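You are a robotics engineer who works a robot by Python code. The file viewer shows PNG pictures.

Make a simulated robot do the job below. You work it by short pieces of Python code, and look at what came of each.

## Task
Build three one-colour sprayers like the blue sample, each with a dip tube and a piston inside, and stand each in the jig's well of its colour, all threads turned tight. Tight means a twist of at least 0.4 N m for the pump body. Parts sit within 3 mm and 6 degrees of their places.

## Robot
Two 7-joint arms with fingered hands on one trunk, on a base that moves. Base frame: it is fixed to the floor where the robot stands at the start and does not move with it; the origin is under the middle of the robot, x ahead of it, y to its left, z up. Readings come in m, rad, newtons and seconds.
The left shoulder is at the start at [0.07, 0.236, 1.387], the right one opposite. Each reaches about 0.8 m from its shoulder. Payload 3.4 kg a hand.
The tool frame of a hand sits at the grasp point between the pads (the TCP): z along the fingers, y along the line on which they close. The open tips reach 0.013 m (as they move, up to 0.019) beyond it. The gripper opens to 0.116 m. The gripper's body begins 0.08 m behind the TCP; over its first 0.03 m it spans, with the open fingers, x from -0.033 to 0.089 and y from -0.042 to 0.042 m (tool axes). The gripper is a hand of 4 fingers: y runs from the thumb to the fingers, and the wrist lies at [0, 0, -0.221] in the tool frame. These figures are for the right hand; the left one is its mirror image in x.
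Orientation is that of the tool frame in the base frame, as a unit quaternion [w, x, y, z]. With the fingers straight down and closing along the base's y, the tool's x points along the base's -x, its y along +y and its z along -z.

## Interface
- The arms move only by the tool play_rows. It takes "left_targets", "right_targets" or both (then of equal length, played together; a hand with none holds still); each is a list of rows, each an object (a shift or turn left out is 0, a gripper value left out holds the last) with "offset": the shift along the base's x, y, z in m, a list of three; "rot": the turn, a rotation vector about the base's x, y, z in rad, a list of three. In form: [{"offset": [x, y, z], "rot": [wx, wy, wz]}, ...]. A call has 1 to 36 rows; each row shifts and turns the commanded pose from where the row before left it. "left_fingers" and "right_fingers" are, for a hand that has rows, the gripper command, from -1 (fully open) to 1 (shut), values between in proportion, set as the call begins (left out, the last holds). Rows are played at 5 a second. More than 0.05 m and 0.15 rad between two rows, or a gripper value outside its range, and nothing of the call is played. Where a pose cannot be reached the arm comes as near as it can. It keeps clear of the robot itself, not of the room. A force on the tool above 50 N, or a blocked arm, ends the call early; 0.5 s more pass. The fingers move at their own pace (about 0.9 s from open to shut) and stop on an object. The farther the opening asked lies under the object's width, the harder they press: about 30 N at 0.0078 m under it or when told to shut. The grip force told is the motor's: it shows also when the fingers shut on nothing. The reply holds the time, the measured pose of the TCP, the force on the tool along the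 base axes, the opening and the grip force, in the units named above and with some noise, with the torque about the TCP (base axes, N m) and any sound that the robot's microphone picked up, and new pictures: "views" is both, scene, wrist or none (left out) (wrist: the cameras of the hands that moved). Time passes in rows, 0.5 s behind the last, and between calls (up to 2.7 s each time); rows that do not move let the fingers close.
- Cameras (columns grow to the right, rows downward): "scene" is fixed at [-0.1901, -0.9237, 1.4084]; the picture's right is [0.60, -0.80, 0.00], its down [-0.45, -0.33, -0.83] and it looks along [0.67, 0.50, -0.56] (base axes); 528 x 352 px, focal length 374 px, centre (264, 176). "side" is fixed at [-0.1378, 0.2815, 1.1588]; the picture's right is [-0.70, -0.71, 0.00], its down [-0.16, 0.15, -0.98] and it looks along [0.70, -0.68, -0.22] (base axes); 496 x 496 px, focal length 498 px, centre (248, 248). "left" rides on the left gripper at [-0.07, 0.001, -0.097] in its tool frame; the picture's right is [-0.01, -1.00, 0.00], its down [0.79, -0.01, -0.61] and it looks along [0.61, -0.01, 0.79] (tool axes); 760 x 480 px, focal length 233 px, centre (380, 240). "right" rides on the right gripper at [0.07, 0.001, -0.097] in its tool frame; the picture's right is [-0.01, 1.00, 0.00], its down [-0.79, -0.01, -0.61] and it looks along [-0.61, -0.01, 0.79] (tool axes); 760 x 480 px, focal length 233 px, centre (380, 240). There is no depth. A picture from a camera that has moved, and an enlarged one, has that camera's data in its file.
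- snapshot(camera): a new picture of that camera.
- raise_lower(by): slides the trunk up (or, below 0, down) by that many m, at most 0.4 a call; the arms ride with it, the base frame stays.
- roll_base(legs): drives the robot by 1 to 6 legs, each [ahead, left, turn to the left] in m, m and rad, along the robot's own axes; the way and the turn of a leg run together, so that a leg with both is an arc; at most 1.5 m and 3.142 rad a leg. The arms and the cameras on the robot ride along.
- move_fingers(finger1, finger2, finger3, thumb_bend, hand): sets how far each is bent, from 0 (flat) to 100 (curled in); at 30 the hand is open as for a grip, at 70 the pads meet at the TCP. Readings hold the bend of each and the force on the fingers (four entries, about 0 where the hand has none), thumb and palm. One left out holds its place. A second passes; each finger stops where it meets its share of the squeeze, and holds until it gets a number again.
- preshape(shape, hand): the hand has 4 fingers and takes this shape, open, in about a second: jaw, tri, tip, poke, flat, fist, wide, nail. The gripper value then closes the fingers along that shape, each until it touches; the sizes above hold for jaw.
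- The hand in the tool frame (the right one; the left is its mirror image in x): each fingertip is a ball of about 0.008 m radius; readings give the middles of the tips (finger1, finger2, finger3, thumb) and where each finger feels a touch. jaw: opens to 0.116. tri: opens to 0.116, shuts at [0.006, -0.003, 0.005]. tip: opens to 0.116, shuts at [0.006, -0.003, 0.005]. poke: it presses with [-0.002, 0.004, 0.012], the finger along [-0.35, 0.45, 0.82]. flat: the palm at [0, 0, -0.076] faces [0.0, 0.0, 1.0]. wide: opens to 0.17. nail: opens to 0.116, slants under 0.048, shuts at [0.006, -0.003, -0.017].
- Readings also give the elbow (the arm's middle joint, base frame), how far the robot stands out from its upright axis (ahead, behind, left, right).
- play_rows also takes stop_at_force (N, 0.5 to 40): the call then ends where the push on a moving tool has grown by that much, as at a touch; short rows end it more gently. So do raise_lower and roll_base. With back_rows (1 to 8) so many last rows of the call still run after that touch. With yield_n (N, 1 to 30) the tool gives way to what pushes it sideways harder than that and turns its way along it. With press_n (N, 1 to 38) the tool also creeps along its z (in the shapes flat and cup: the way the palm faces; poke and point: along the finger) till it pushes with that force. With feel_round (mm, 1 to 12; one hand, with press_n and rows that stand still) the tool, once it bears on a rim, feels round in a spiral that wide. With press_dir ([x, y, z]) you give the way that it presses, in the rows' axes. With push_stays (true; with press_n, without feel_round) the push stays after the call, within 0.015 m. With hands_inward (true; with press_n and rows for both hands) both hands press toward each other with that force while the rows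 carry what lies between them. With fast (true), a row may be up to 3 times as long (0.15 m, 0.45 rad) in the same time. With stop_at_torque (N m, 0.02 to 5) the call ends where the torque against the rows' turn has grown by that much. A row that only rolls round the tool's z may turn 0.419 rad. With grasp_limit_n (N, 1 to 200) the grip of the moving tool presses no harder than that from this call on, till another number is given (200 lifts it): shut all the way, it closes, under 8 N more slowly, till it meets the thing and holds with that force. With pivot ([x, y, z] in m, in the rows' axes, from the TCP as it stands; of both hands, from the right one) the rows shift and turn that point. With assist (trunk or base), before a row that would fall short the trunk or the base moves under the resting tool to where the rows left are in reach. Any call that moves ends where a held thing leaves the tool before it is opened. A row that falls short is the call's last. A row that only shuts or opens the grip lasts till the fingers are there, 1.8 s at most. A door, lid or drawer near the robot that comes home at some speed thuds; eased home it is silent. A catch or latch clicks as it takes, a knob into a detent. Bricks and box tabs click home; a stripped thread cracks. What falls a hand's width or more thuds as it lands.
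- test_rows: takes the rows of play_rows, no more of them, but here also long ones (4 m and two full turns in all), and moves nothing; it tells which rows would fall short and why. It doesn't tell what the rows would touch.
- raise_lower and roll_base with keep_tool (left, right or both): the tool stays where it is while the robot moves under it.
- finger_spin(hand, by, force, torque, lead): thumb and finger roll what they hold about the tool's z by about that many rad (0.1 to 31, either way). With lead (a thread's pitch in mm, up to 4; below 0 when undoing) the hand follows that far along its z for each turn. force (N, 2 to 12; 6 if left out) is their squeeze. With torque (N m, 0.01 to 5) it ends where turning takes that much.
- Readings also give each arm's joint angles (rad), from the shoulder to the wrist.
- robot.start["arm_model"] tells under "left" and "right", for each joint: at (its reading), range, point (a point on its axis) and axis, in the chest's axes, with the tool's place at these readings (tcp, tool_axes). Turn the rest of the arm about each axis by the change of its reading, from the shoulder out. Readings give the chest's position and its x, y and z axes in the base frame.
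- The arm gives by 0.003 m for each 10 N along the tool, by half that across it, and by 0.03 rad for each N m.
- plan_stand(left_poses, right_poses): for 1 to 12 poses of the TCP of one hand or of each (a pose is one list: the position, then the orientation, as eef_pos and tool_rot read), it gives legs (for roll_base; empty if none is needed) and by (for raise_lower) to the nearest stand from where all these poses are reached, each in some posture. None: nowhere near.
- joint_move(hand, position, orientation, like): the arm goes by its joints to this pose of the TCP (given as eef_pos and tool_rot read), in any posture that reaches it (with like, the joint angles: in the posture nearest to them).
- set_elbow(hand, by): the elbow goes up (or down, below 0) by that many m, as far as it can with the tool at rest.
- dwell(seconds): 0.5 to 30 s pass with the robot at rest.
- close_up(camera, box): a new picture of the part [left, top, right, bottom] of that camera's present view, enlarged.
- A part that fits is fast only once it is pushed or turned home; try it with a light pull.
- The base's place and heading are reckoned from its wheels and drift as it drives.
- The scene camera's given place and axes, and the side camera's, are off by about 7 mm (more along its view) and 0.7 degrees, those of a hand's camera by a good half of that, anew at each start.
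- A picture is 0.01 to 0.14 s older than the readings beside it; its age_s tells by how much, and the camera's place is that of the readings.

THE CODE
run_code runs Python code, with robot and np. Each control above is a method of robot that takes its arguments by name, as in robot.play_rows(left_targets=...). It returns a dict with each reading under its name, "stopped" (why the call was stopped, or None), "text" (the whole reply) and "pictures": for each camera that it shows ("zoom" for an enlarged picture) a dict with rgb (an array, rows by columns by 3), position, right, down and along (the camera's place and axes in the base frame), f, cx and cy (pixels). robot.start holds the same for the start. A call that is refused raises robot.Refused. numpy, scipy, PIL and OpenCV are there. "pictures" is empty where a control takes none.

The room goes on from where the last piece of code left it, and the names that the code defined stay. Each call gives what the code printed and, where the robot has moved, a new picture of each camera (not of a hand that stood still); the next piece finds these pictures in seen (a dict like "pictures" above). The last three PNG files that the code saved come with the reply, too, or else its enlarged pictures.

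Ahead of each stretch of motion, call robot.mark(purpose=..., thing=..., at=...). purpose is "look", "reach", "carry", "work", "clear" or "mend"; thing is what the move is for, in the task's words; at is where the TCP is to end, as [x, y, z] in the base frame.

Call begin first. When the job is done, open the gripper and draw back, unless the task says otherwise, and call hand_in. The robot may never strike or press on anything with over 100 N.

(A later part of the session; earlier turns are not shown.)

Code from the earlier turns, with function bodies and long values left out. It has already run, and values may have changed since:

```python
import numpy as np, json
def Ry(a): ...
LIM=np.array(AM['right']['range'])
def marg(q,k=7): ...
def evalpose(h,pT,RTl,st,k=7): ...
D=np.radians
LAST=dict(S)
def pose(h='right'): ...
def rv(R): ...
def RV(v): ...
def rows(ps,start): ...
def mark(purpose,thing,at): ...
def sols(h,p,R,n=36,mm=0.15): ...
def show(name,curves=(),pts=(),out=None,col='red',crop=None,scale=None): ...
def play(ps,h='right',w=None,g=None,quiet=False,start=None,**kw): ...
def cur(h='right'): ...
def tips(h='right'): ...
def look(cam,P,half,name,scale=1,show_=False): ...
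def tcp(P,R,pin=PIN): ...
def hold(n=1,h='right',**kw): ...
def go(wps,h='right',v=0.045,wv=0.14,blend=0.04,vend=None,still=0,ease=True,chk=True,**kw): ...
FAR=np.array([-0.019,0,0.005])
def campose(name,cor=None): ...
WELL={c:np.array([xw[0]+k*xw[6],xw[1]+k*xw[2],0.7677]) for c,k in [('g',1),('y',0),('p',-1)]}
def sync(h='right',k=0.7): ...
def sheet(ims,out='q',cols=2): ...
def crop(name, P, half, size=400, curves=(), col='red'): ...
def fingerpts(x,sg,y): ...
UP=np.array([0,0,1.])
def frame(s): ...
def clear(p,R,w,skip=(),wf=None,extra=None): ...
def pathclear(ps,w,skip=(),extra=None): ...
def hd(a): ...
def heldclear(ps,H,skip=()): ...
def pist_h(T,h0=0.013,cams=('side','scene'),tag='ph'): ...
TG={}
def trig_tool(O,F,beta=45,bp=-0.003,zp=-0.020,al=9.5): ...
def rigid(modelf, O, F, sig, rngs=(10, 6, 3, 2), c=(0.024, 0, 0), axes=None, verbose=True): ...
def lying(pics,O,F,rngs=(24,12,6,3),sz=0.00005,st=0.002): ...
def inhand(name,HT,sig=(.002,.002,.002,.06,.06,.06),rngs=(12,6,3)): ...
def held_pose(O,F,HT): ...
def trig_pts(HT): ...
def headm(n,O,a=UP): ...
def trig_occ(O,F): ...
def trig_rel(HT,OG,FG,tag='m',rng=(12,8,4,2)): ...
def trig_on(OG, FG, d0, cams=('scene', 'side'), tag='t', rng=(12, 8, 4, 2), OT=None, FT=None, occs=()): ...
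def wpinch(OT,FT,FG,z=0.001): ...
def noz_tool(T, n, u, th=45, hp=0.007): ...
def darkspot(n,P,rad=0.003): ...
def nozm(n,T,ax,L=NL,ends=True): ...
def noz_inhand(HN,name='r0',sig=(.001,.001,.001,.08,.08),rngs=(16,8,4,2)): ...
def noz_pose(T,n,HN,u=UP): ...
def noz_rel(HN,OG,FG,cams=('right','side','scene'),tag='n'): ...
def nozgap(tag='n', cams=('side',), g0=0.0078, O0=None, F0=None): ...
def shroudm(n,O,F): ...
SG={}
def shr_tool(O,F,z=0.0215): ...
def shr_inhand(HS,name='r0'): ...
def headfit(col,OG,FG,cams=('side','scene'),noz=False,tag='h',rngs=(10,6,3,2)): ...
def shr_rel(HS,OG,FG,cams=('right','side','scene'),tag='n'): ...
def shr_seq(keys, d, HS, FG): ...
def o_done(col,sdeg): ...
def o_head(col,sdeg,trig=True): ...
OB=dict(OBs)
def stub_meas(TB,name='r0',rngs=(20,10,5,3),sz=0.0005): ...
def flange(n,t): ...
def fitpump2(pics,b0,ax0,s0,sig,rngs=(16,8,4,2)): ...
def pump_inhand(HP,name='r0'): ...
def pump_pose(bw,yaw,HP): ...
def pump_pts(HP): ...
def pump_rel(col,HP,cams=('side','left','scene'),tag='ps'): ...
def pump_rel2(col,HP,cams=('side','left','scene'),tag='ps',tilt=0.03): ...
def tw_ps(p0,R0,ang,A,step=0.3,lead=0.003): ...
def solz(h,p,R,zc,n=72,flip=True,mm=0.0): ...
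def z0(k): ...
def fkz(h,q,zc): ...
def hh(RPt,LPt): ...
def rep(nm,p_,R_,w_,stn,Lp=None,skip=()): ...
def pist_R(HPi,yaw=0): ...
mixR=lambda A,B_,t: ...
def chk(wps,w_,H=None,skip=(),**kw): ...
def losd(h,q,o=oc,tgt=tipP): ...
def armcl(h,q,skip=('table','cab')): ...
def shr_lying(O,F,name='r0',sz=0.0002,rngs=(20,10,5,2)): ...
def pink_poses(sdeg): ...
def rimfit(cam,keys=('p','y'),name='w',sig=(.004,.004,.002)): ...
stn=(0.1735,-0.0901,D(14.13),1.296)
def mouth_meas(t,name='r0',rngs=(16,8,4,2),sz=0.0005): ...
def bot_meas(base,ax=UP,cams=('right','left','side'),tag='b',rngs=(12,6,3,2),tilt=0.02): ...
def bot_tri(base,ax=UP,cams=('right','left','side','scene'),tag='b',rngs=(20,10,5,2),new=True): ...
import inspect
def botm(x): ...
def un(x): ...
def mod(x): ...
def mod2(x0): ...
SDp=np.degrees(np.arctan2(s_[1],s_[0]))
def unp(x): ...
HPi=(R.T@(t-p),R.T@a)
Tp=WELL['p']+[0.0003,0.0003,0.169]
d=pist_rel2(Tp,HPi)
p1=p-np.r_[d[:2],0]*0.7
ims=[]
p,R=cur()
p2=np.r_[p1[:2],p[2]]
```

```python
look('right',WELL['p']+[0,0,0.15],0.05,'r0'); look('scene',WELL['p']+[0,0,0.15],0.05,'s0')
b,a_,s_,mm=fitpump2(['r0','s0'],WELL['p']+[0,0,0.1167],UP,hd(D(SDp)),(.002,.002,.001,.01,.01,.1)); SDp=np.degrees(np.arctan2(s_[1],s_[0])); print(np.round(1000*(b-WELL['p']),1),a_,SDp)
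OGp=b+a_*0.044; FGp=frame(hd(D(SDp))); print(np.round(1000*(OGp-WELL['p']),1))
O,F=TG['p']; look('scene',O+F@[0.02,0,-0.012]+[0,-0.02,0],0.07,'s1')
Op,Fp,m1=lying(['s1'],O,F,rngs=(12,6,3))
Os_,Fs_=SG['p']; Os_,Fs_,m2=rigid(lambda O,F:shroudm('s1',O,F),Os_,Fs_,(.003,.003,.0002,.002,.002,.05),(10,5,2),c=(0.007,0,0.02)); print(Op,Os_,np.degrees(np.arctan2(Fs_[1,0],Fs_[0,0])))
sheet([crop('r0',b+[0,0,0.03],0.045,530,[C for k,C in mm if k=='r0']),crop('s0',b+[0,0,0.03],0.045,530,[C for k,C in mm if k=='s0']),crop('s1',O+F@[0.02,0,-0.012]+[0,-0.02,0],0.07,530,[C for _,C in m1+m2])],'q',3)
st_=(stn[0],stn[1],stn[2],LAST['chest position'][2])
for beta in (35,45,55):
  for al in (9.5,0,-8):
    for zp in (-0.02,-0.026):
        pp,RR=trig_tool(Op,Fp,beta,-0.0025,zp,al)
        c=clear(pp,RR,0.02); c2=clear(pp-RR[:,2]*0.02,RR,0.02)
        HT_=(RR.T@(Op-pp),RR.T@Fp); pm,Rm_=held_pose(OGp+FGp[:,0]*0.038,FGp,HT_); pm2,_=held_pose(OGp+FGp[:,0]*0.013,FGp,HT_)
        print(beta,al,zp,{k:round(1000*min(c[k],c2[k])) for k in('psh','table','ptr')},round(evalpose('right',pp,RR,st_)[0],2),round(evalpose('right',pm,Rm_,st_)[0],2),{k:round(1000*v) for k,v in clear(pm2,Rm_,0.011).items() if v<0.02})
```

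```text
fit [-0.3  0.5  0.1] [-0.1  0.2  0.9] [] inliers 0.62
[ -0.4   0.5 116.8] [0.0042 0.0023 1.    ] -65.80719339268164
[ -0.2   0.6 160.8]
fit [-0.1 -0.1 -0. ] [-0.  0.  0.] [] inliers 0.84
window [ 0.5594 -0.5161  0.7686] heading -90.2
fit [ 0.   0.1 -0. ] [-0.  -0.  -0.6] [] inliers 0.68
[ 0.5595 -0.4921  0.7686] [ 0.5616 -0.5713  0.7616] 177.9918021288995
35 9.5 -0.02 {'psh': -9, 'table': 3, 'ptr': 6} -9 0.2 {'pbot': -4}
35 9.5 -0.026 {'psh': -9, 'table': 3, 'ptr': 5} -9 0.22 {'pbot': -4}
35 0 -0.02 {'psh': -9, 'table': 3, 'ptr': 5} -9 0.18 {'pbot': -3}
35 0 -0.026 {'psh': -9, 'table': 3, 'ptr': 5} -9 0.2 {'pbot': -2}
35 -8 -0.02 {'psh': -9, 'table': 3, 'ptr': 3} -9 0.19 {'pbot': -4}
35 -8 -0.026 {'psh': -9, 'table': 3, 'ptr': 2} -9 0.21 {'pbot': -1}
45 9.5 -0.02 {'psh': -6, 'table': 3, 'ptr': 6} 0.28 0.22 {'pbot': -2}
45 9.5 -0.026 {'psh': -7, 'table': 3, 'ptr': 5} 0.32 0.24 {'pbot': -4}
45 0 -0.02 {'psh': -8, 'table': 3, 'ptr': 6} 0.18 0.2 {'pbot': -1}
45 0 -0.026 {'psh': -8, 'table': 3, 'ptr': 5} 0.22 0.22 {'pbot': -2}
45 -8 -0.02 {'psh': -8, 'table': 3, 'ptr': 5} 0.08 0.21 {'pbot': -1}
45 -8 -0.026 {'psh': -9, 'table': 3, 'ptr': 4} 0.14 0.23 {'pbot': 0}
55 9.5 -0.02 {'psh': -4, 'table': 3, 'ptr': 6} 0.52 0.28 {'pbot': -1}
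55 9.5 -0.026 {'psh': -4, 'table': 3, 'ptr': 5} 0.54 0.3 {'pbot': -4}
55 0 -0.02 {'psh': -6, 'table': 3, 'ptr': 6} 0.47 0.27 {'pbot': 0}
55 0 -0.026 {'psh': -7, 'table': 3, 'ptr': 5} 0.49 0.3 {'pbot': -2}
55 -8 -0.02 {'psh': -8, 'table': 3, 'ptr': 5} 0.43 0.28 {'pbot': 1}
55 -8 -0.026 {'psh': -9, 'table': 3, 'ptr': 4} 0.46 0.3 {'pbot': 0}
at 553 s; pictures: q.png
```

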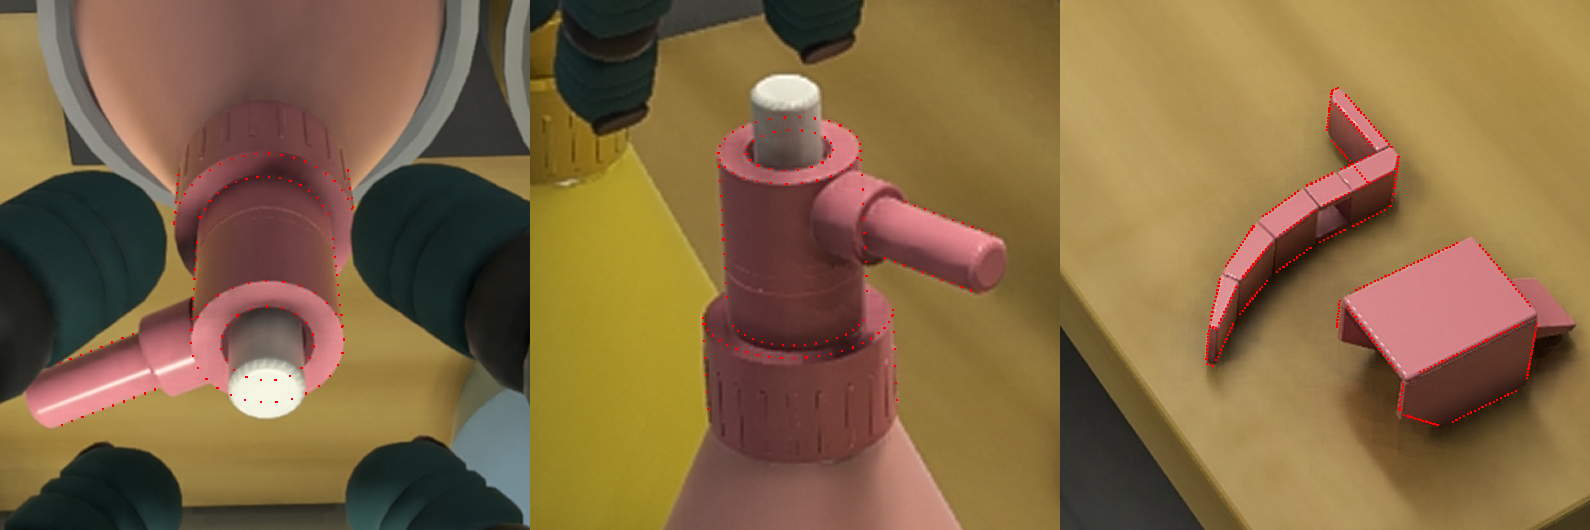

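```python
def trig_tool2(O,F,beta=45,bp=-0.003,zp=-0.020,al=9.5):
    ap=np.interp(-zp,[0.00575,0.0234,0.0413],[0.0239,0.02695,0.0355])
    b=D(beta); Q=Ry(-D(al)); zt=Q@np.array([0,np.sin(b),-np.cos(b)]); xt=-Q@np.array([0,np.cos(b),np.sin(b)]); R=F@np.array([xt,np.cross(zt,xt),zt]).T
    return tcp(O+F@np.array([ap,bp,zp]),R,FAR),R
OB['pbot']=o_head('p',SDp,trig=False)
for zp,als in ((-0.014,(9.5,15)),(-0.019,(9.5,15,20)),(-0.030,(25,30))):
  for al in als:
    for beta in (45,55,62,70):
        pp,RR=trig_tool2(Op,Fp,beta,-0.003,zp,al); w_=0.016
        c=clear(pp,RR,w_); c2=clear(pp-RR[:,2]*0.012,RR,w_); c3=clear(pp-RR[:,2]*0.025,RR,w_)
        HT_=(RR.T@(Op-pp),RR.T@Fp); pm,Rm_=held_pose(OGp+FGp[:,0]*0.038,FGp,HT_); pm2,_=held_pose(OGp+FGp[:,0]*0.013,FGp,HT_)
        print(zp,al,beta,{k:round(1000*min(c[k],c2[k],c3[k]),1) for k in('psh','table','ptr')},round(evalpose('right',pp,RR,st_)[0],2),round(evalpose('right',pm,Rm_,st_)[0],2),{k:round(1000*v) for k,v in clear(pm2,Rm_,0.011).items() if v<0.02})
```

```text
-0.014 9.5 45 {'psh': -3.8, 'table': 3.7, 'ptr': 4.1} 0.25 0.2 {'pbot': -2}
-0.014 9.5 55 {'psh': -2.7, 'table': 3.6, 'ptr': 4.1} 0.5 0.26 {'pbot': -1}
-0.014 9.5 62 {'psh': -1.4, 'table': 3.3, 'ptr': 4.1} 0.62 0.33 {'pbot': 0}
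-0.014 9.5 70 {'psh': -1.1, 'table': 3.1, 'ptr': 1.9} 0.73 0.43 {'pbot': 1}
-0.014 15 45 {'psh': -2.1, 'table': 3.7, 'ptr': 3.3} 0.31 0.21 {'pbot': -2}
-0.014 15 55 {'psh': -0.9, 'table': 3.6, 'ptr': 4.0} 0.53 0.27 {'pbot': -1}
-0.014 15 62 {'psh': -0.2, 'table': 3.3, 'ptr': 4.0} 0.64 0.34 {'pbot': 0}
-0.014 15 70 {'psh': 0.2, 'table': 3.1, 'ptr': 3.9} 0.74 0.44 {'pbot': 1}
-0.019 9.5 45 {'psh': -4.6, 'table': 3.7, 'ptr': 4.1} 0.28 0.21 {'pbot': -2}
-0.019 9.5 55 {'psh': -3.2, 'table': 3.6, 'ptr': 4.1} 0.52 0.28 {'pbot': -1}
-0.019 9.5 62 {'psh': -1.8, 'table': 3.3, 'ptr': 4.1} 0.64 0.35 {'pbot': -1}
-0.019 9.5 70 {'psh': -1.9, 'table': 3.1, 'ptr': 1.2} 0.74 0.45 {'pbot': -1}
-0.019 15 45 {'psh': -2.6, 'table': 3.7, 'ptr': 4.0} 0.34 0.23 {'pbot': -2}
-0.019 15 55 {'psh': -1.5, 'table': 3.6, 'ptr': 4.1} 0.55 0.29 {'pbot': -2}
-0.019 15 62 {'psh': -0.7, 'table': 3.3, 'ptr': 4.1} 0.66 0.36 {'pbot': -2}
-0.019 15 70 {'psh': -0.6, 'table': 3.1, 'ptr': 2.6} 0.76 0.46 {'pbot': -3}
-0.019 20 45 {'psh': -0.4, 'table': 3.7, 'ptr': 3.0} 0.38 0.25 {'pbot': -3}
-0.019 20 55 {'psh': 0.5, 'table': 3.6, 'ptr': 3.8} 0.58 0.31 {'pbot': -3}
-0.019 20 62 {'psh': 0.7, 'table': 3.3, 'ptr': 3.9} 0.68 0.37 {'pbot': -4}
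-0.019 20 70 {'psh': 0.9, 'table': 3.1, 'ptr': 3.9} 0.77 0.46 {'pbot': -3}
-0.03 25 45 {'psh': -0.7, 'table': 3.7, 'ptr': 4.0} 0.47 0.31 {'pbot': -5}
-0.03 25 55 {'psh': -0.6, 'table': 3.6, 'ptr': 4.7} 0.64 0.37 {'pbot': -3}
-0.03 25 62 {'psh': -0.3, 'table': 3.3, 'ptr': 4.7} 0.72 0.43 {'pbot': -1}
-0.03 25 70 {'psh': -1.1, 'table': 3.1, 'ptr': 4.7} 0.8 0.52 {'pbot': 0}
-0.03 30 45 {'psh': 2.4, 'table': 3.7, 'ptr': 2.9} 0.51 0.34 {'pbot': -5}
-0.03 30 55 {'psh': 2.0, 'table': 3.6, 'ptr': 4.1} 0.66 0.39 {'pbot': -2}
-0.03 30 62 {'psh': 1.6, 'table': 3.3, 'ptr': 4.6} 0.74 0.45 {'pbot': -1}
-0.03 30 70 {'psh': 0.8, 'table': 3.1, 'ptr': 4.7} 0.82 0.53 {'pbot': 1}
at 553 s; pictures: none, as the robot has not moved
```

```python
print(np.round(1000*np.array(fingerpts(-0.019,1,0.015)),1))
def trig_tool3(O,F,beta,bp,zp,al,ro=0,off=0):
    pp,RR=trig_tool2(O,F,beta,bp,zp,al); c=pp+RR@FAR; Q=RV(F[:,2]*D(ro)); RR=Q@RR
    return tcp(c-F[:,0]*off,RR,FAR),RR
res=[]
for zp,nrm in ((-0.016,9.5),(-0.019,9.5),(-0.030,25)):
  for dal in (0,5,9):
    for beta in (45,55,65,75):
      for ro in (0,5,9):
        al=nrm+dal; pp,RR=trig_tool3(Op,Fp,beta,-0.0035,zp,al,ro,0.001); w_=0.014
        mis=np.degrees(np.arccos(abs(RR[:,1]@(Fp@Ry(-D(nrm))@[1,0,0]))))
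        if mis>10.5: continue
        cs=[clear(pp-RR[:,2]*k,RR,w_) for k in (0,0.012,0.025)]; c={k:round(1000*min(x[k] for x in cs),1) for k in('psh','table','ptr')}
        res.append((c['psh'],zp,al,beta,ro,round(mis,1),c,pp,RR))
res.sort(key=lambda x:-x[0])
for x in res[:22]:
    pp,RR=x[-2:]; HT_=(RR.T@(Op-pp),RR.T@Fp); pm,Rm_=held_pose(OGp+FGp[:,0]*0.038,FGp,HT_); pm2,_=held_pose(OGp+FGp[:,0]*0.013,FGp,HT_)
    print(x[1:7],round(evalpose('right',pp,RR,st_)[0],2),round(evalpose('right',pm,Rm_,st_)[0],2),{k:round(1000*v) for k,v in clear(pm2,Rm_,0.011).items() if v<0.02})
```

```text
[[-19.   28.  -78.   10. ]
 [-19.   31.6 -69.7  10. ]
 [-19.   35.1 -61.5  10. ]
 [-19.   38.7 -53.2  10. ]
 [-19.   42.2 -44.9  10. ]
 [-19.   45.8 -36.7  10. ]
 [-19.   41.4 -30.9   8.9]
 [-19.   37.  -25.    8.7]
 [-19.   32.6 -19.2   8.6]
 [-19.   28.2 -13.4   8.4]
 [-19.   23.8  -7.6   8.3]
 [-19.   19.4  -1.8   8.1]
 [-19.   15.    4.    8. ]
 [-19.   18.6   9.2   4. ]]
code335:12: RuntimeWarning: invalid value encountered in arccos
  mis=np.degrees(np.arccos(abs(RR[:,1]@(Fp@Ry(-D(nrm))@[1,0,0]))))
(-0.03, 34, 45, 0, np.float64(9.0), {'psh': 6.3, 'table': 4.2, 'ptr': 0.6}) 0.55 0.37 {'pbot': -5}
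(-0.03, 34, 55, 0, np.float64(9.0), {'psh': 5.8, 'table': 4.0, 'ptr': 2.0}) 0.69 0.41 {'pbot': -2}
(-0.03, 34, 65, 0, np.float64(9.0), {'psh': 4.7, 'table': 3.7, 'ptr': 2.5}) 0.79 0.49 {'pbot': 0}
(-0.03, 30, 45, 0, np.float64(5.0), {'psh': 3.7, 'table': 4.2, 'ptr': 1.4}) 0.52 0.34 {'pbot': -5}
(-0.03, 30, 55, 0, np.float64(5.0), {'psh': 3.5, 'table': 4.0, 'ptr': 2.7}) 0.67 0.39 {'pbot': -3}
(-0.03, 34, 75, 0, np.float64(9.0), {'psh': 3.2, 'table': 3.4, 'ptr': 2.6}) 0.86 0.6 {'pbot': 1}
(-0.03, 34, 45, 5, np.float64(10.0), {'psh': 3.1, 'table': 3.0, 'ptr': 0.9}) 0.55 0.34 {'pbot': -2}
(-0.03, 34, 55, 5, np.float64(10.0), {'psh': 3.1, 'table': 2.6, 'ptr': 2.3}) 0.68 0.39 {'pbot': 0}
(-0.03, 30, 65, 0, np.float64(5.0), {'psh': 2.9, 'table': 3.7, 'ptr': 2.7}) 0.78 0.47 {'pbot': -1}
(-0.016, 18.5, 75, 0, np.float64(9.0), {'psh': 2.3, 'table': 3.4, 'ptr': 1.6}) 0.81 0.52 {'pbot': -2}
(-0.016, 18.5, 65, 0, np.float64(9.0), {'psh': 2.2, 'table': 3.7, 'ptr': 1.9}) 0.7 0.39 {'pbot': -2}
(-0.016, 18.5, 55, 0, np.float64(9.0), {'psh': 1.9, 'table': 4.0, 'ptr': 1.9}) 0.56 0.29 {'pbot': -1}
(-0.019, 18.5, 65, 0, np.float64(9.0), {'psh': 1.8, 'table': 3.7, 'ptr': 2.0}) 0.71 0.4 {'pbot': -4}
(-0.019, 18.5, 75, 0, np.float64(9.0), {'psh': 1.8, 'table': 3.4, 'ptr': 0.7}) 0.82 0.53 {'pbot': -3}
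(-0.03, 30, 75, 0, np.float64(5.0), {'psh': 1.7, 'table': 3.4, 'ptr': 2.8}) 0.86 0.59 {'pbot': 1}
(-0.03, 34, 65, 5, np.float64(10.0), {'psh': 1.6, 'table': 2.3, 'ptr': 2.6}) 0.77 0.48 {'pbot': 2}
(-0.019, 18.5, 55, 0, np.float64(9.0), {'psh': 1.5, 'table': 4.0, 'ptr': 2.0}) 0.57 0.3 {'pbot': -3}
(-0.016, 14.5, 75, 0, np.float64(5.0), {'psh': 1.3, 'table': 3.4, 'ptr': -0.2}) 0.8 0.51 {'pbot': -2}
(-0.03, 25, 65, 0, np.float64(nan), {'psh': 1.2, 'table': 3.7, 'ptr': 2.9}) 0.76 0.46 {'pbot': -1}
(-0.016, 14.5, 65, 0, np.float64(5.0), {'psh': 1.1, 'table': 3.7, 'ptr': 2.1}) 0.69 0.38 {'pbot': -1}
(-0.03, 25, 55, 0, np.float64(nan), {'psh': 1.0, 'table': 4.0, 'ptr': 2.9}) 0.64 0.37 {'pbot': -3}
(-0.03, 30, 55, 5, np.float64(6.7), {'psh': 0.9, 'table': 2.6, 'ptr': 2.7}) 0.65 0.37 {'pbot': 0}
at 553 s; pictures: none, as the robot has not moved
```

```python
TGRIP=dict(beta=60,bp=-0.003,zp=-0.030,al=32,ro=0,off=0.0007)
pT,RT_=trig_tool3(Op,Fp,**TGRIP); print(pT,np.round(RT_,3))
for k in (0,0.005,0.012,0.025,0.035): print(k,{a:round(1000*v,1) for a,v in clear(pT-RT_[:,2]*k,RT_,0.015).items() if v<0.03})
p,R=cur(); pso=pT-RT_[:,2]*0.04
wps=[(p+[0,-0.02,0.015],R),(np.array([0.565,-0.30,0.94]),mixR(R,RT_,0.5)),(pso-RT_[:,2]*0.04,RT_),(pso,RT_)]
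ps=chk(wps,0.016,blend=[0.02,0.06,0.03,0.02])
for q_ in (ps[len(ps)//2],ps[-1],(pT,RT_)):
    e_=evalpose('right',*q_,st_); print(np.round(e_[1],2),np.round(e_[2],3),armcl('right',e_[1]))
```

```text
[ 0.5175 -0.5288  0.7854] [[-0.736 -0.527 -0.425]
 [-0.456  0.85  -0.263]
 [ 0.5    0.    -0.866]]
0 {'table': 3.4, 'psh': 3.5, 'ptr': 3.4}
0.005 {'table': 7.7, 'psh': 6.5, 'ptr': 2.8}
0.012 {'table': 13.8, 'psh': 10.8, 'ptr': 3.4}
0.025 {'table': 25.0, 'psh': 17.3, 'ptr': 10.9}
0.035 {'psh': 23.2, 'ptr': 18.8}
13 hand {'psh': 25, 'ptr': 23} held None left 110
[0.28, 0.26, 0.27, 0.32, 0.38, 0.45, 0.47, 0.62, 0.57, 0.54, 0.54, 0.65, 0.71]
every row is in reach
[ 1.53  1.32 -2.09  1.98  1.47 -1.34 -1.01] [ 0.448 -0.531  1.278] {}
[ 1.01  1.31 -1.85  1.48  1.43 -1.27 -1.61] [ 0.436 -0.532  1.237] {}
[ 0.72  1.27 -1.6   1.4   1.37 -1.22 -1.64] [ 0.427 -0.53   1.212] {}
at 553 s; pictures: scene, side
```

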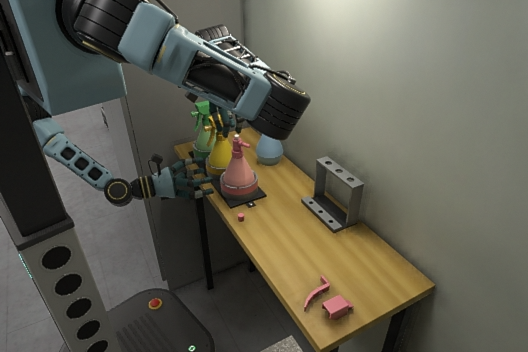

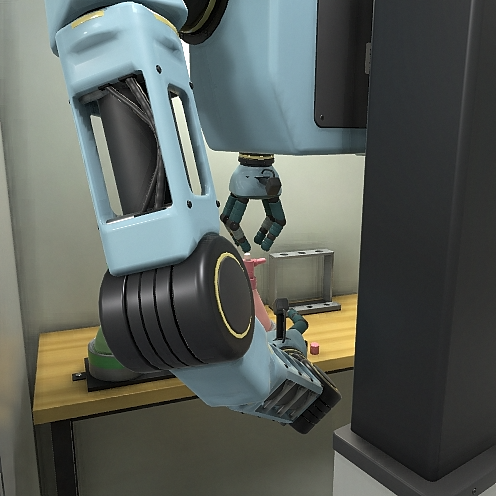

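```python
wps=[(np.array([0.552,-0.18,0.982]),mixR(R,RT_,0.05)),(np.array([0.555,-0.33,0.875]),mixR(R,RT_,0.4)),(pso-RT_[:,2]*0.025,RT_),(pso,RT_)]
ps=chk(wps,0.016,blend=[0.05,0.06,0.02,0.02])
mark('reach','trigger',pT)
r=go(wps,blend=[0.05,0.06,0.02,0.02],w=0.015); sync()
look('right',Op+Fp@[0.024,0,-0.015],0.055,'r0')
Op2,Fp2,mm=lying(['r0'],Op,Fp); show('r0',[C for _,C in mm]+[C for _,C in shroudm('r0',Os_,Fs_)],scale=1.3); print(1000*(Op2-Op))
```

```text
13 hand {'psh': 25, 'ptr': 23} held None left 106
[0.3, 0.24, 0.21, 0.25, 0.31, 0.4, 0.5, 0.6, 0.68, 0.6, 0.55, 0.65, 0.71]
every row is in reach
right t=556.1 p [ 0.534  -0.5181  0.8205] z [-0.425 -0.259 -0.867] y [-0.527  0.85   0.004] F [-0.2 -0.3  0.6] M [-0.01  0.02 -0.02] w 0.0152 gf 0.0 
   q [ 0.56  1.31 -1.3   1.49  1.31 -1.36 -1.63] elbow [ 0.417 -0.537  1.22 ] chest z 1.2988 stopped None
   >> right joints allow a turn about the tool's z of: [4.538, -1.396] | stops so far: 1, the hardest at 55 N
   err mm [-0.5  0.1  0.4] rot [ 0.005 -0.001 -0.   ]
fit [ 1.9  0.1 -0. ] [-0.  -0.   0.2] [] inliers 0.73
window [ 0.5613 -0.516   0.7686] heading -90.0
[ 1.843   0.1026 -0.002 ]
at 556 s; pictures: scene, right, left, side, r0.png
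```

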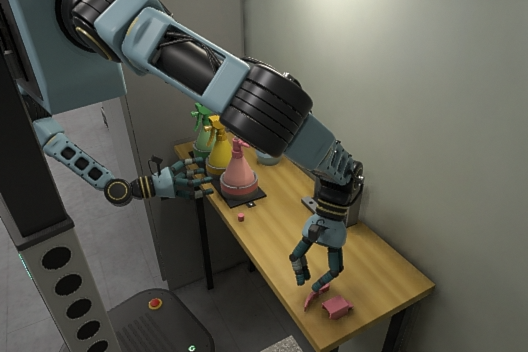

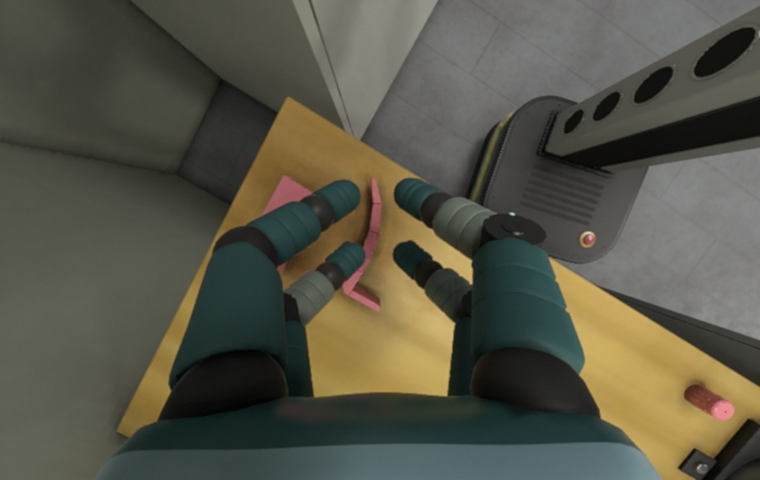

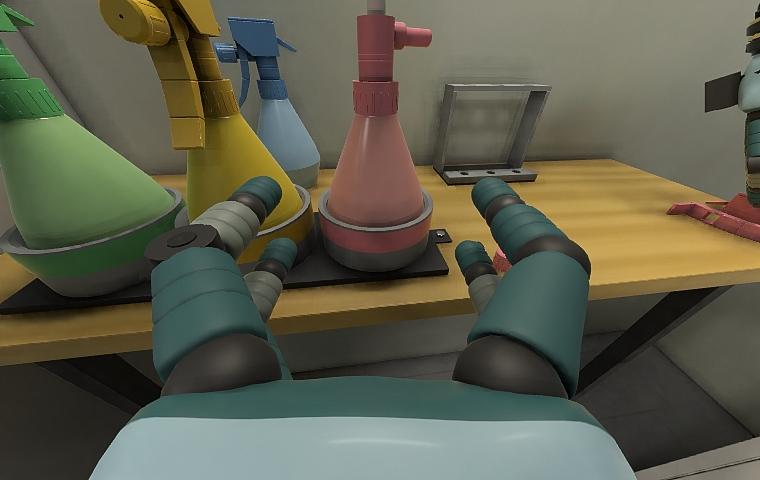

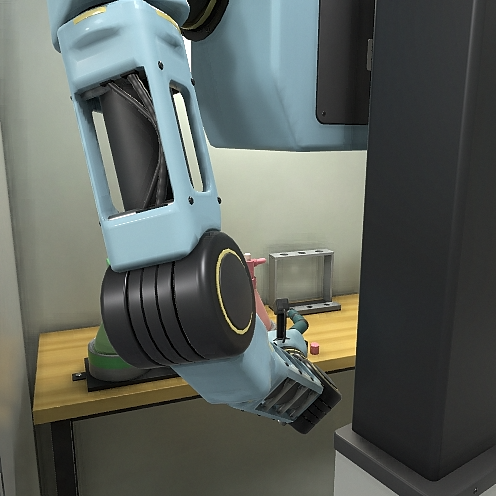

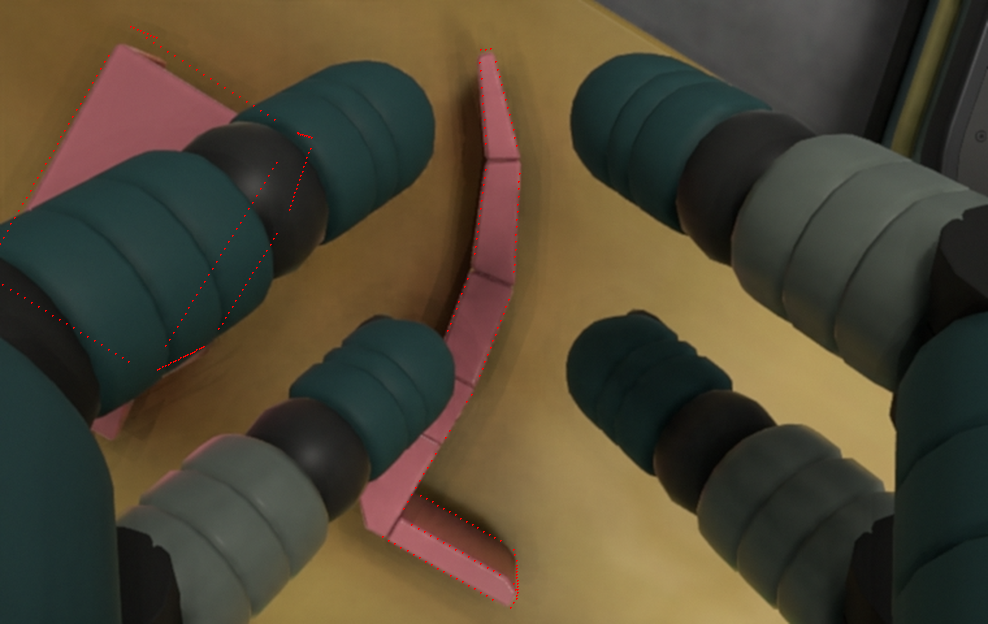

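```python
pT,RT_=trig_tool3(Op2,Fp2,**TGRIP); z_=RT_[:,2]
ps=[(pT-z_*k,RT_) for k in (0.034,0.028,0.022,0.016,0.011,0.007,0.0035,0.001,0,0)]
r=play(ps,stop_at_force=3); sync()
look('right',Op2+Fp2@[0.024,0,-0.015],0.05,'r0')
Op3,Fp3,mm=lying(['r0'],Op2,Fp2,rngs=(12,6,3)); p,R=pose()
print('tips in trigger frame',np.round(1000*((p+np.array(LAST['right_fingertips'])@R.T)-Op3)@Fp3,1).tolist()); tips()
look('scene',Op3+Fp3@[0.04,0,-0.015],0.05,'s0'); look('left',Op3+Fp3@[0.04,0,-0.015],0.05,'l0')
sheet([crop('r0',Op3+Fp3@[0.024,0,-0.015],0.05,530,[C for _,C in mm]),crop('s0',Op3+Fp3@[0.04,0,-0.015],0.05,530),crop('l0',Op3+Fp3@[0.04,0,-0.015],0.05,530)],'q',3)
```

```text
right t=558.5 p [ 0.5213 -0.5288  0.7846] z [-0.425 -0.258 -0.867] y [-0.528  0.849  0.006] F [-1.   0.2  0.4] M [0.02 0.02 0.  ] w 0.0152 gf 0.0 
   q [ 0.5   1.24 -1.33  1.39  1.29 -1.27 -1.66] elbow [ 0.417 -0.532  1.202] chest z 1.2988 stopped None
   >> right joints allow a turn about the tool's z of: [4.712, -1.222] | stops so far: 1, the hardest at 55 N
   err mm [ 1.8  0.  -0.8] rot [ 0.007  0.001 -0.002]
fit [ 0.1 -0.5 -0. ] [-0.  -0.   0.1] [] inliers 0.68
window [ 0.5614 -0.5166  0.7686] heading -89.9
tips in trigger frame [[33.6, -21.8, -64.2], [15.5, -2.3, -36.4], [41.5, -2.6, -20.8], [58.9, -20.1, -47.3]]
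tips [[19.4, 14.9, 4.5], [-19.1, 15.5, 5.0], [-18.5, -14.8, 4.7], [17.7, -15.5, 5.3]] forces [0.1, 0.0, 0.1, 0.0, 0.0, 0.1] bend [65.0, 65.0, 65.0, 64.0]
at 558 s; pictures: scene, right, side, q.png
```

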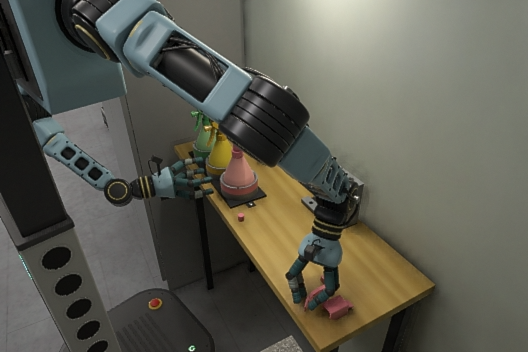

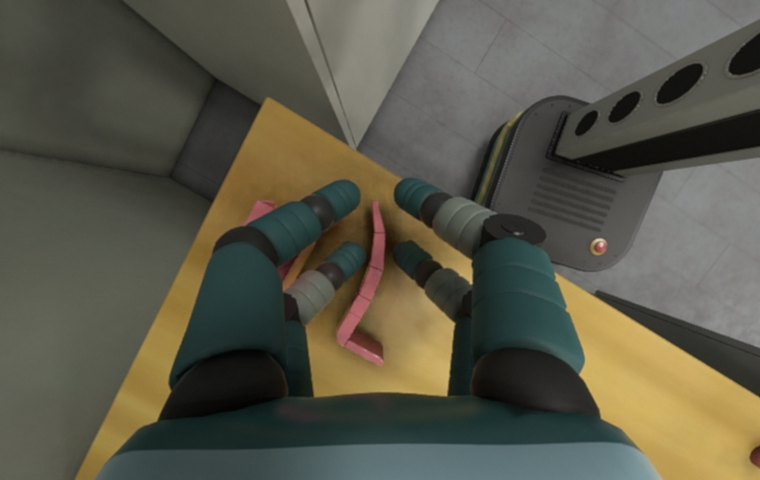

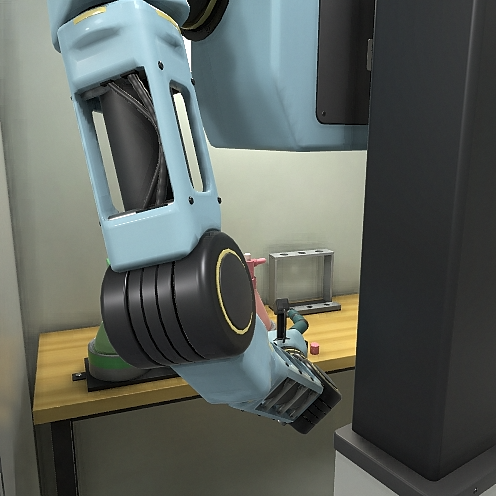

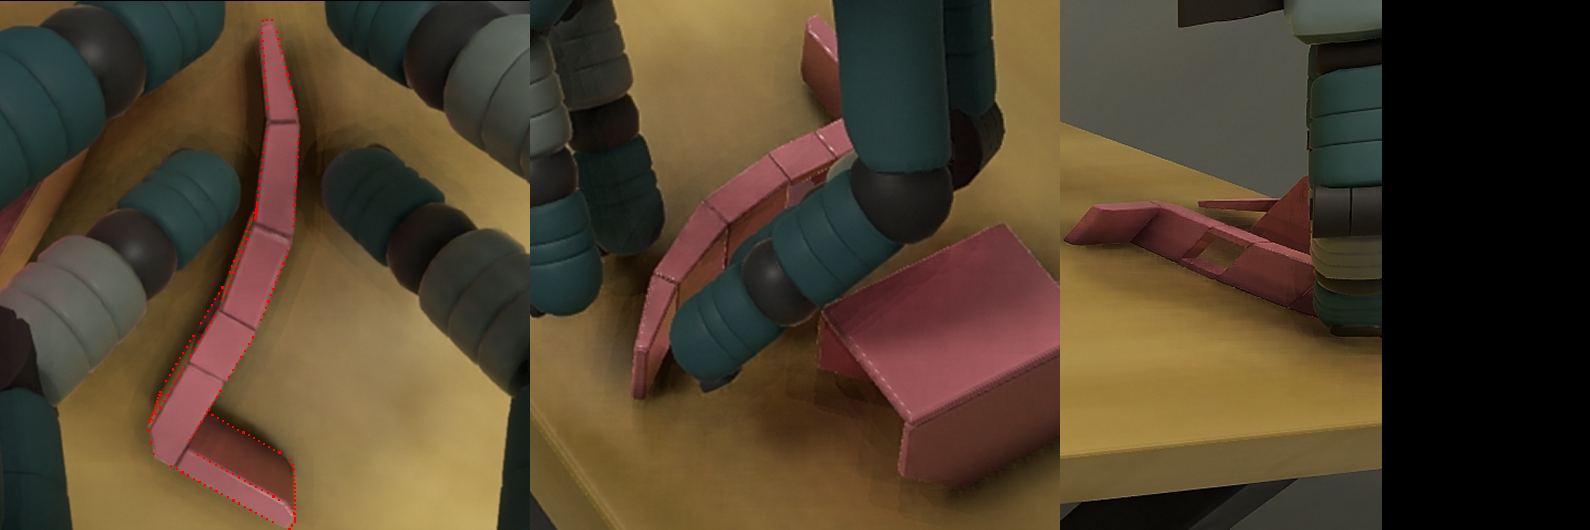

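```python
p,R=cur(); p1=p+[-0.0015,-0.0003,0.0003]
play([(p1,R)]*2,g=1,grasp_limit_n=7,quiet=True); hold(1); tips()
p,R=cur(); HT=(R.T@(Op3-p),R.T@Fp3)
HT=inhand('r0',HT,sig=(.002,.0005,.002,.02,.1,.02),rngs=(30,16,8,4)); print(np.round(HT[0],4),np.round(HT[1],3))
```

```text
right t=559.9 p [ 0.5188 -0.5278  0.786 ] z [-0.425 -0.258 -0.867] y [-0.528  0.849  0.006] F [-0.1 -0.6  0. ] M [-0.04  0.02  0.02] w 0.0012 gf 6.6 
   q [ 0.5   1.25 -1.33  1.39  1.29 -1.27 -1.66] elbow [ 0.416 -0.53   1.203] chest z 1.2988 stopped None
   >> right joints allow a turn about the tool's z of: [4.538, -1.222] | stops so far: 1, the hardest at 55 N
   err mm [-0.4  1.3  0.9] rot [ 0.004  0.    -0.002]
tips [[19.1, 3.9, 4.1], [-18.8, 8.6, 5.1], [-19.1, -9.7, 5.0], [17.4, -6.7, 4.1]] forces [0.0, 6.1, 6.1, 0.1, 0.0, 0.1] bend [72.0, 69.0, 69.0, 72.0]
fit [-2.7  0.  -1. ] [ 0.2 -2.9  0.1] [] inliers 0.64
tips in trigger frame [[42.7, -22.8, -60.0], [22.9, -2.9, -34.1], [38.8, -2.8, -25.0], [51.3, -21.9, -53.6]]
[-0.0557  0.0121 -0.013 ] [[ 0.42  -0.502 -0.756]
 [-0.875 -0.002 -0.485]
 [ 0.242  0.865 -0.44 ]]
at 560 s; pictures: scene, right, side, r0.png
```

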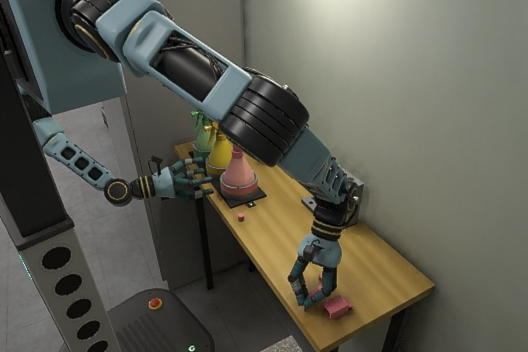

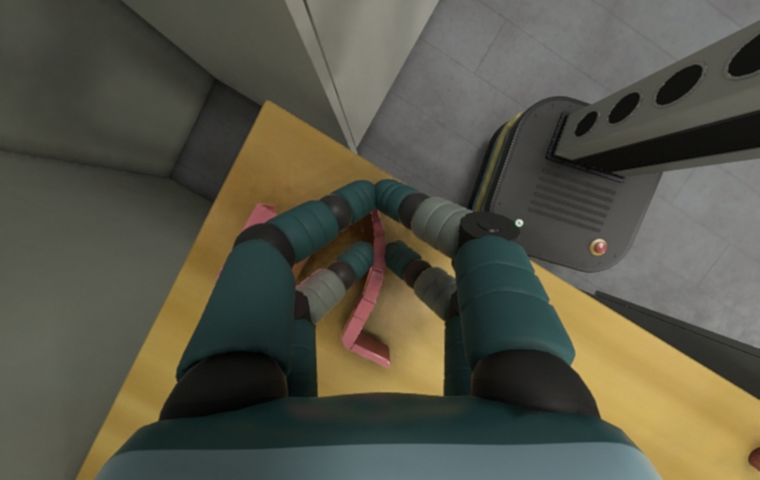

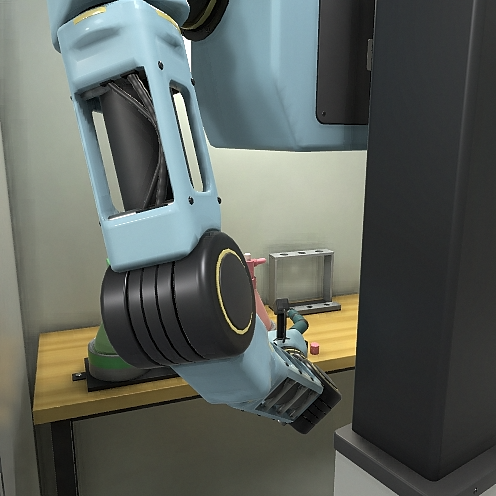

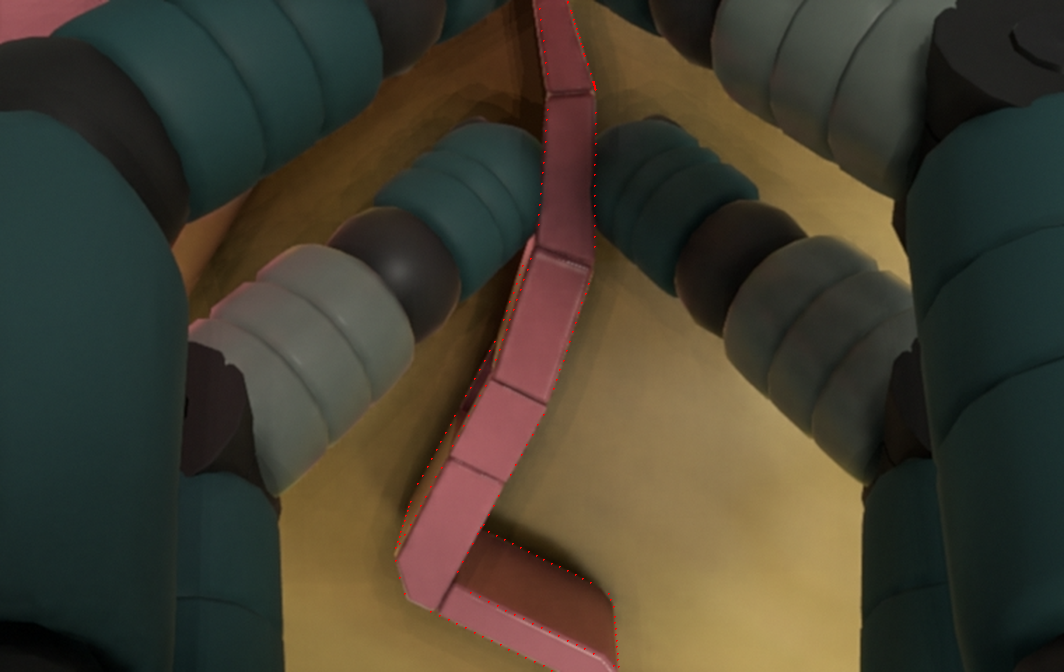

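```python
OB.pop('ptr',None); sync(); p,R=cur()
pm,Rm_=held_pose(OGp+FGp[:,0]*0.040,FGp,HT); print(pm,np.round(Rm_,3),np.degrees(np.linalg.norm(rv(Rm_@R.T))))
e_=evalpose('right',pm,Rm_,st_); print(e_,armcl('right',e_[1]))
for q,e in sols('right',pm,Rm_,36,0.15): print(np.round(q,2),np.round(e,3),round(marg(q),2),np.round(losd('right',q,campose('s0')[0],OGp+FGp[:,0]*0.04),3))
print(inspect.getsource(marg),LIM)
```

```text
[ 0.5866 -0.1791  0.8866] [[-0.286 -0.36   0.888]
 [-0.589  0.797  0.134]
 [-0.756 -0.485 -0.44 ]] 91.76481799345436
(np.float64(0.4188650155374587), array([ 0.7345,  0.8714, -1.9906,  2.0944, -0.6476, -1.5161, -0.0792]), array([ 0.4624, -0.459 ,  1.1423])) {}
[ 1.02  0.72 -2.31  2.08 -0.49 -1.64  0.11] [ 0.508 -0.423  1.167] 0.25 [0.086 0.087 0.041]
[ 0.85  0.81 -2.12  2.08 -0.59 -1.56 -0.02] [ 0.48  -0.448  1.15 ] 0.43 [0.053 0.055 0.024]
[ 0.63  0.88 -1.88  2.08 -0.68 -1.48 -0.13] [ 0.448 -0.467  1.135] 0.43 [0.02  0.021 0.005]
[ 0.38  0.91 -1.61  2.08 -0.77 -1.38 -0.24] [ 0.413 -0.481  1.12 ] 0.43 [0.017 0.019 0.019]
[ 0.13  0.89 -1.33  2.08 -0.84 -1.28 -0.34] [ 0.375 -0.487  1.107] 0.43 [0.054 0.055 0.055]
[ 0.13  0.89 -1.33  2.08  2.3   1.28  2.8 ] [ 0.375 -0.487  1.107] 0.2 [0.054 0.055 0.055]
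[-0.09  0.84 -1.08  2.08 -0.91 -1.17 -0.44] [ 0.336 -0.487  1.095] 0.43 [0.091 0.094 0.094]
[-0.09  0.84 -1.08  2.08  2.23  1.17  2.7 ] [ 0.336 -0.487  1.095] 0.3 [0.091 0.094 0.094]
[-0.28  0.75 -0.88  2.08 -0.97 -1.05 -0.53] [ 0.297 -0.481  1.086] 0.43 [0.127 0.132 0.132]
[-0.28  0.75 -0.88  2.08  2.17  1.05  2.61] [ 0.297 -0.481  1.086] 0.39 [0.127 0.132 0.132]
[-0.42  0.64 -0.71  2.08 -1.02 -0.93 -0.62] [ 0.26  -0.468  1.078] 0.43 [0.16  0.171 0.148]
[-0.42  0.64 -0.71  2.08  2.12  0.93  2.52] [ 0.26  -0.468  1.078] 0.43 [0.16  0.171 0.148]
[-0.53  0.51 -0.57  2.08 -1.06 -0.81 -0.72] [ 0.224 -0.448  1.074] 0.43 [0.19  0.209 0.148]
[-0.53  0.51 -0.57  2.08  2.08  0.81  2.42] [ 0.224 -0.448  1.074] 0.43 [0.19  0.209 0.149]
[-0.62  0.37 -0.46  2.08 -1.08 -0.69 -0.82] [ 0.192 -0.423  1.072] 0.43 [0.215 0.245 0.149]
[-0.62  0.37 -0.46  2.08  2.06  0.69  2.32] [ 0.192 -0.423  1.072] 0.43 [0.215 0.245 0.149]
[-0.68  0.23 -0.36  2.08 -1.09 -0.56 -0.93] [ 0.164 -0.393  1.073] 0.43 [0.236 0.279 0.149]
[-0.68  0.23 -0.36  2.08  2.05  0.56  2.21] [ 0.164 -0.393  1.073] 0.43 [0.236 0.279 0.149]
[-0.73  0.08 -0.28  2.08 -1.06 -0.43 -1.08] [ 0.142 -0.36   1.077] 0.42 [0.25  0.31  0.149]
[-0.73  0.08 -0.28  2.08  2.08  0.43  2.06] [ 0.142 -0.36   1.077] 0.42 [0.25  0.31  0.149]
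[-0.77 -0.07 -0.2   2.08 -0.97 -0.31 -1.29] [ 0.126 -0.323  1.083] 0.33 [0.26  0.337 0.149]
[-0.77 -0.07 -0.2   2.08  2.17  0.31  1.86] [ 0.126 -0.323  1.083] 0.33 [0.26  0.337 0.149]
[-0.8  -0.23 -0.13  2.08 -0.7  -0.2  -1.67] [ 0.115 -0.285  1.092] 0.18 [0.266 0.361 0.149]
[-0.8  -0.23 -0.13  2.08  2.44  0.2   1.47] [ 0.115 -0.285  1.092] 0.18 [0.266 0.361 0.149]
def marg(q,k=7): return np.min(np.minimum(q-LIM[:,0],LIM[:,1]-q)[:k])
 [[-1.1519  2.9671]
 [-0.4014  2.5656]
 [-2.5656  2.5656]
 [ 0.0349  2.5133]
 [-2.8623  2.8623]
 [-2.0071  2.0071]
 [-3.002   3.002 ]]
at 560 s; pictures: none, as the robot has not moved
```

```python
s=FGp[:,0]
wps=[(p+[0,0.004,0.035],R),(np.array([0.545,-0.42,0.86]),mixR(R,Rm_,0.25)),(pm+s*0.05+[0,0,0.0],mixR(R,Rm_,0.95)),(pm,Rm_)]
ps=chk(wps,0.002,trig_pts(HT),blend=[0.02,0.05,0.03,0.01],vend=[0.12,0.3,0.6])
print([np.round(evalpose('right',a,b_,st_)[1],2).tolist() for a,b_ in ps[::3]])
print(robot.test_rows(right_targets=rows(ps,cur()))['text'])
```

```text
16 hand {'table': 20, 'psh': 17, 'pbot': 18} held {'table': 17, 'psh': 30, 'pbot': 15} left 30
[0.77, 0.68, 0.7, 0.55, 0.43, 0.34, 0.28, 0.23, 0.21, 0.22, 0.25, 0.3, 0.37, 0.4, 0.42, 0.43]
every row is in reach
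[[0.8, 1.31, -1.67, 1.47, 1.38, -1.24, -1.63], [0.0, 1.46, -0.72, 1.97, 1.07, -1.22, -1.3], [0.56, 1.5, -1.39, 2.25, 0.58, -1.03, -0.84], [1.1, 1.31, -2.14, 2.31, -0.07, -1.11, -0.29], [0.84, 1.02, -2.04, 2.16, -0.56, -1.39, -0.06], [0.73, 0.87, -1.99, 2.09, -0.65, -1.52, -0.08]]
every row is in reach
right fingertips at the last pose, as now bent (base frame): [[0.456, -0.409, 0.867], [0.476, -0.39, 0.894], [0.476, -0.406, 0.902], [0.457, -0.419, 0.874]]
at 560 s; pictures: scene, side
```

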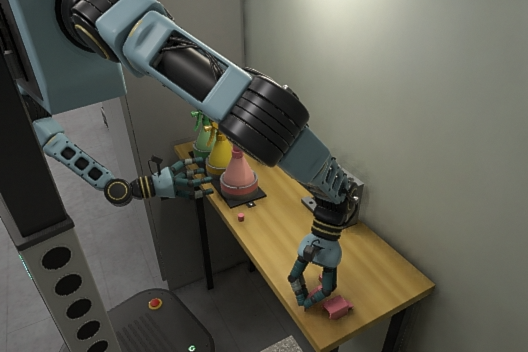

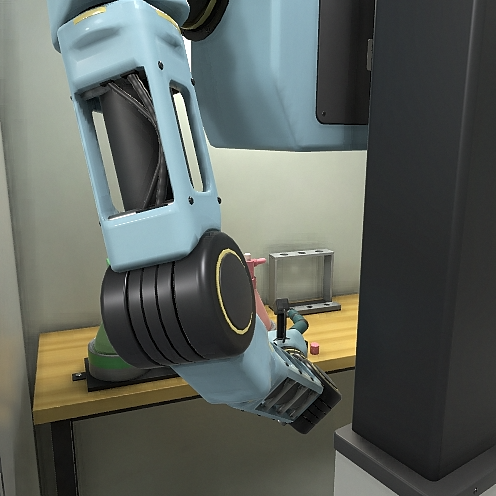

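```python
wps=[(p+[0.004,0.008,0.028],R),(np.array([0.60,-0.40,0.828]),mixR(R,Rm_,0.35)),(np.array([0.625,-0.29,0.855]),mixR(R,Rm_,0.8)),(pm+s*0.03,Rm_),(pm,Rm_)]
bl_=[0.02,0.05,0.04,0.02,0.01]
ps=chk(wps,0.002,trig_pts(HT),blend=bl_,vend=[0.12,0.3,0.6])
print([np.round(evalpose('right',a,b_,st_)[1],2).tolist() for a,b_ in ps[::2]])
print([(pathclear([q],0.002),heldclear([q],trig_pts(HT))) for q in ps])
```

```text
16 hand {'table': 20, 'psh': 19, 'pbot': 18} held {'table': 17, 'pbot': 15} left 30
[0.77, 0.69, 0.76, 0.73, 0.65, 0.57, 0.49, 0.44, 0.4, 0.39, 0.39, 0.39, 0.4, 0.42, 0.43, 0.43]
every row is in reach
[[0.83, 1.3, -1.69, 1.46, 1.39, -1.24, -1.62], [0.3, 1.34, -1.01, 1.7, 1.15, -1.25, -1.48], [0.56, 1.37, -1.3, 1.88, 0.96, -1.07, -1.22], [0.66, 1.38, -1.48, 2.03, 0.6, -0.94, -0.9], [0.72, 1.35, -1.66, 2.12, 0.13, -0.93, -0.53], [0.86, 1.23, -1.95, 2.13, -0.31, -1.07, -0.17], [0.8, 1.01, -2.03, 2.12, -0.62, -1.39, -0.03], [0.7, 0.9, -1.95, 2.1, -0.67, -1.49, -0.09]]
[({'table': 20, 'psh': 19}, {'table': 17}), ({}, {'table': 29}), ({}, {}), ({}, {}), ({}, {}), ({}, {}), ({}, {}), ({}, {}), ({}, {}), ({}, {}), ({}, {}), ({}, {}), ({}, {}), ({'pbot': 29}, {'pbot': 18}), ({'pbot': 21}, {'pbot': 15}), ({'pbot': 18}, {'pbot': 15})]
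at 560 s; pictures: scene, side
```

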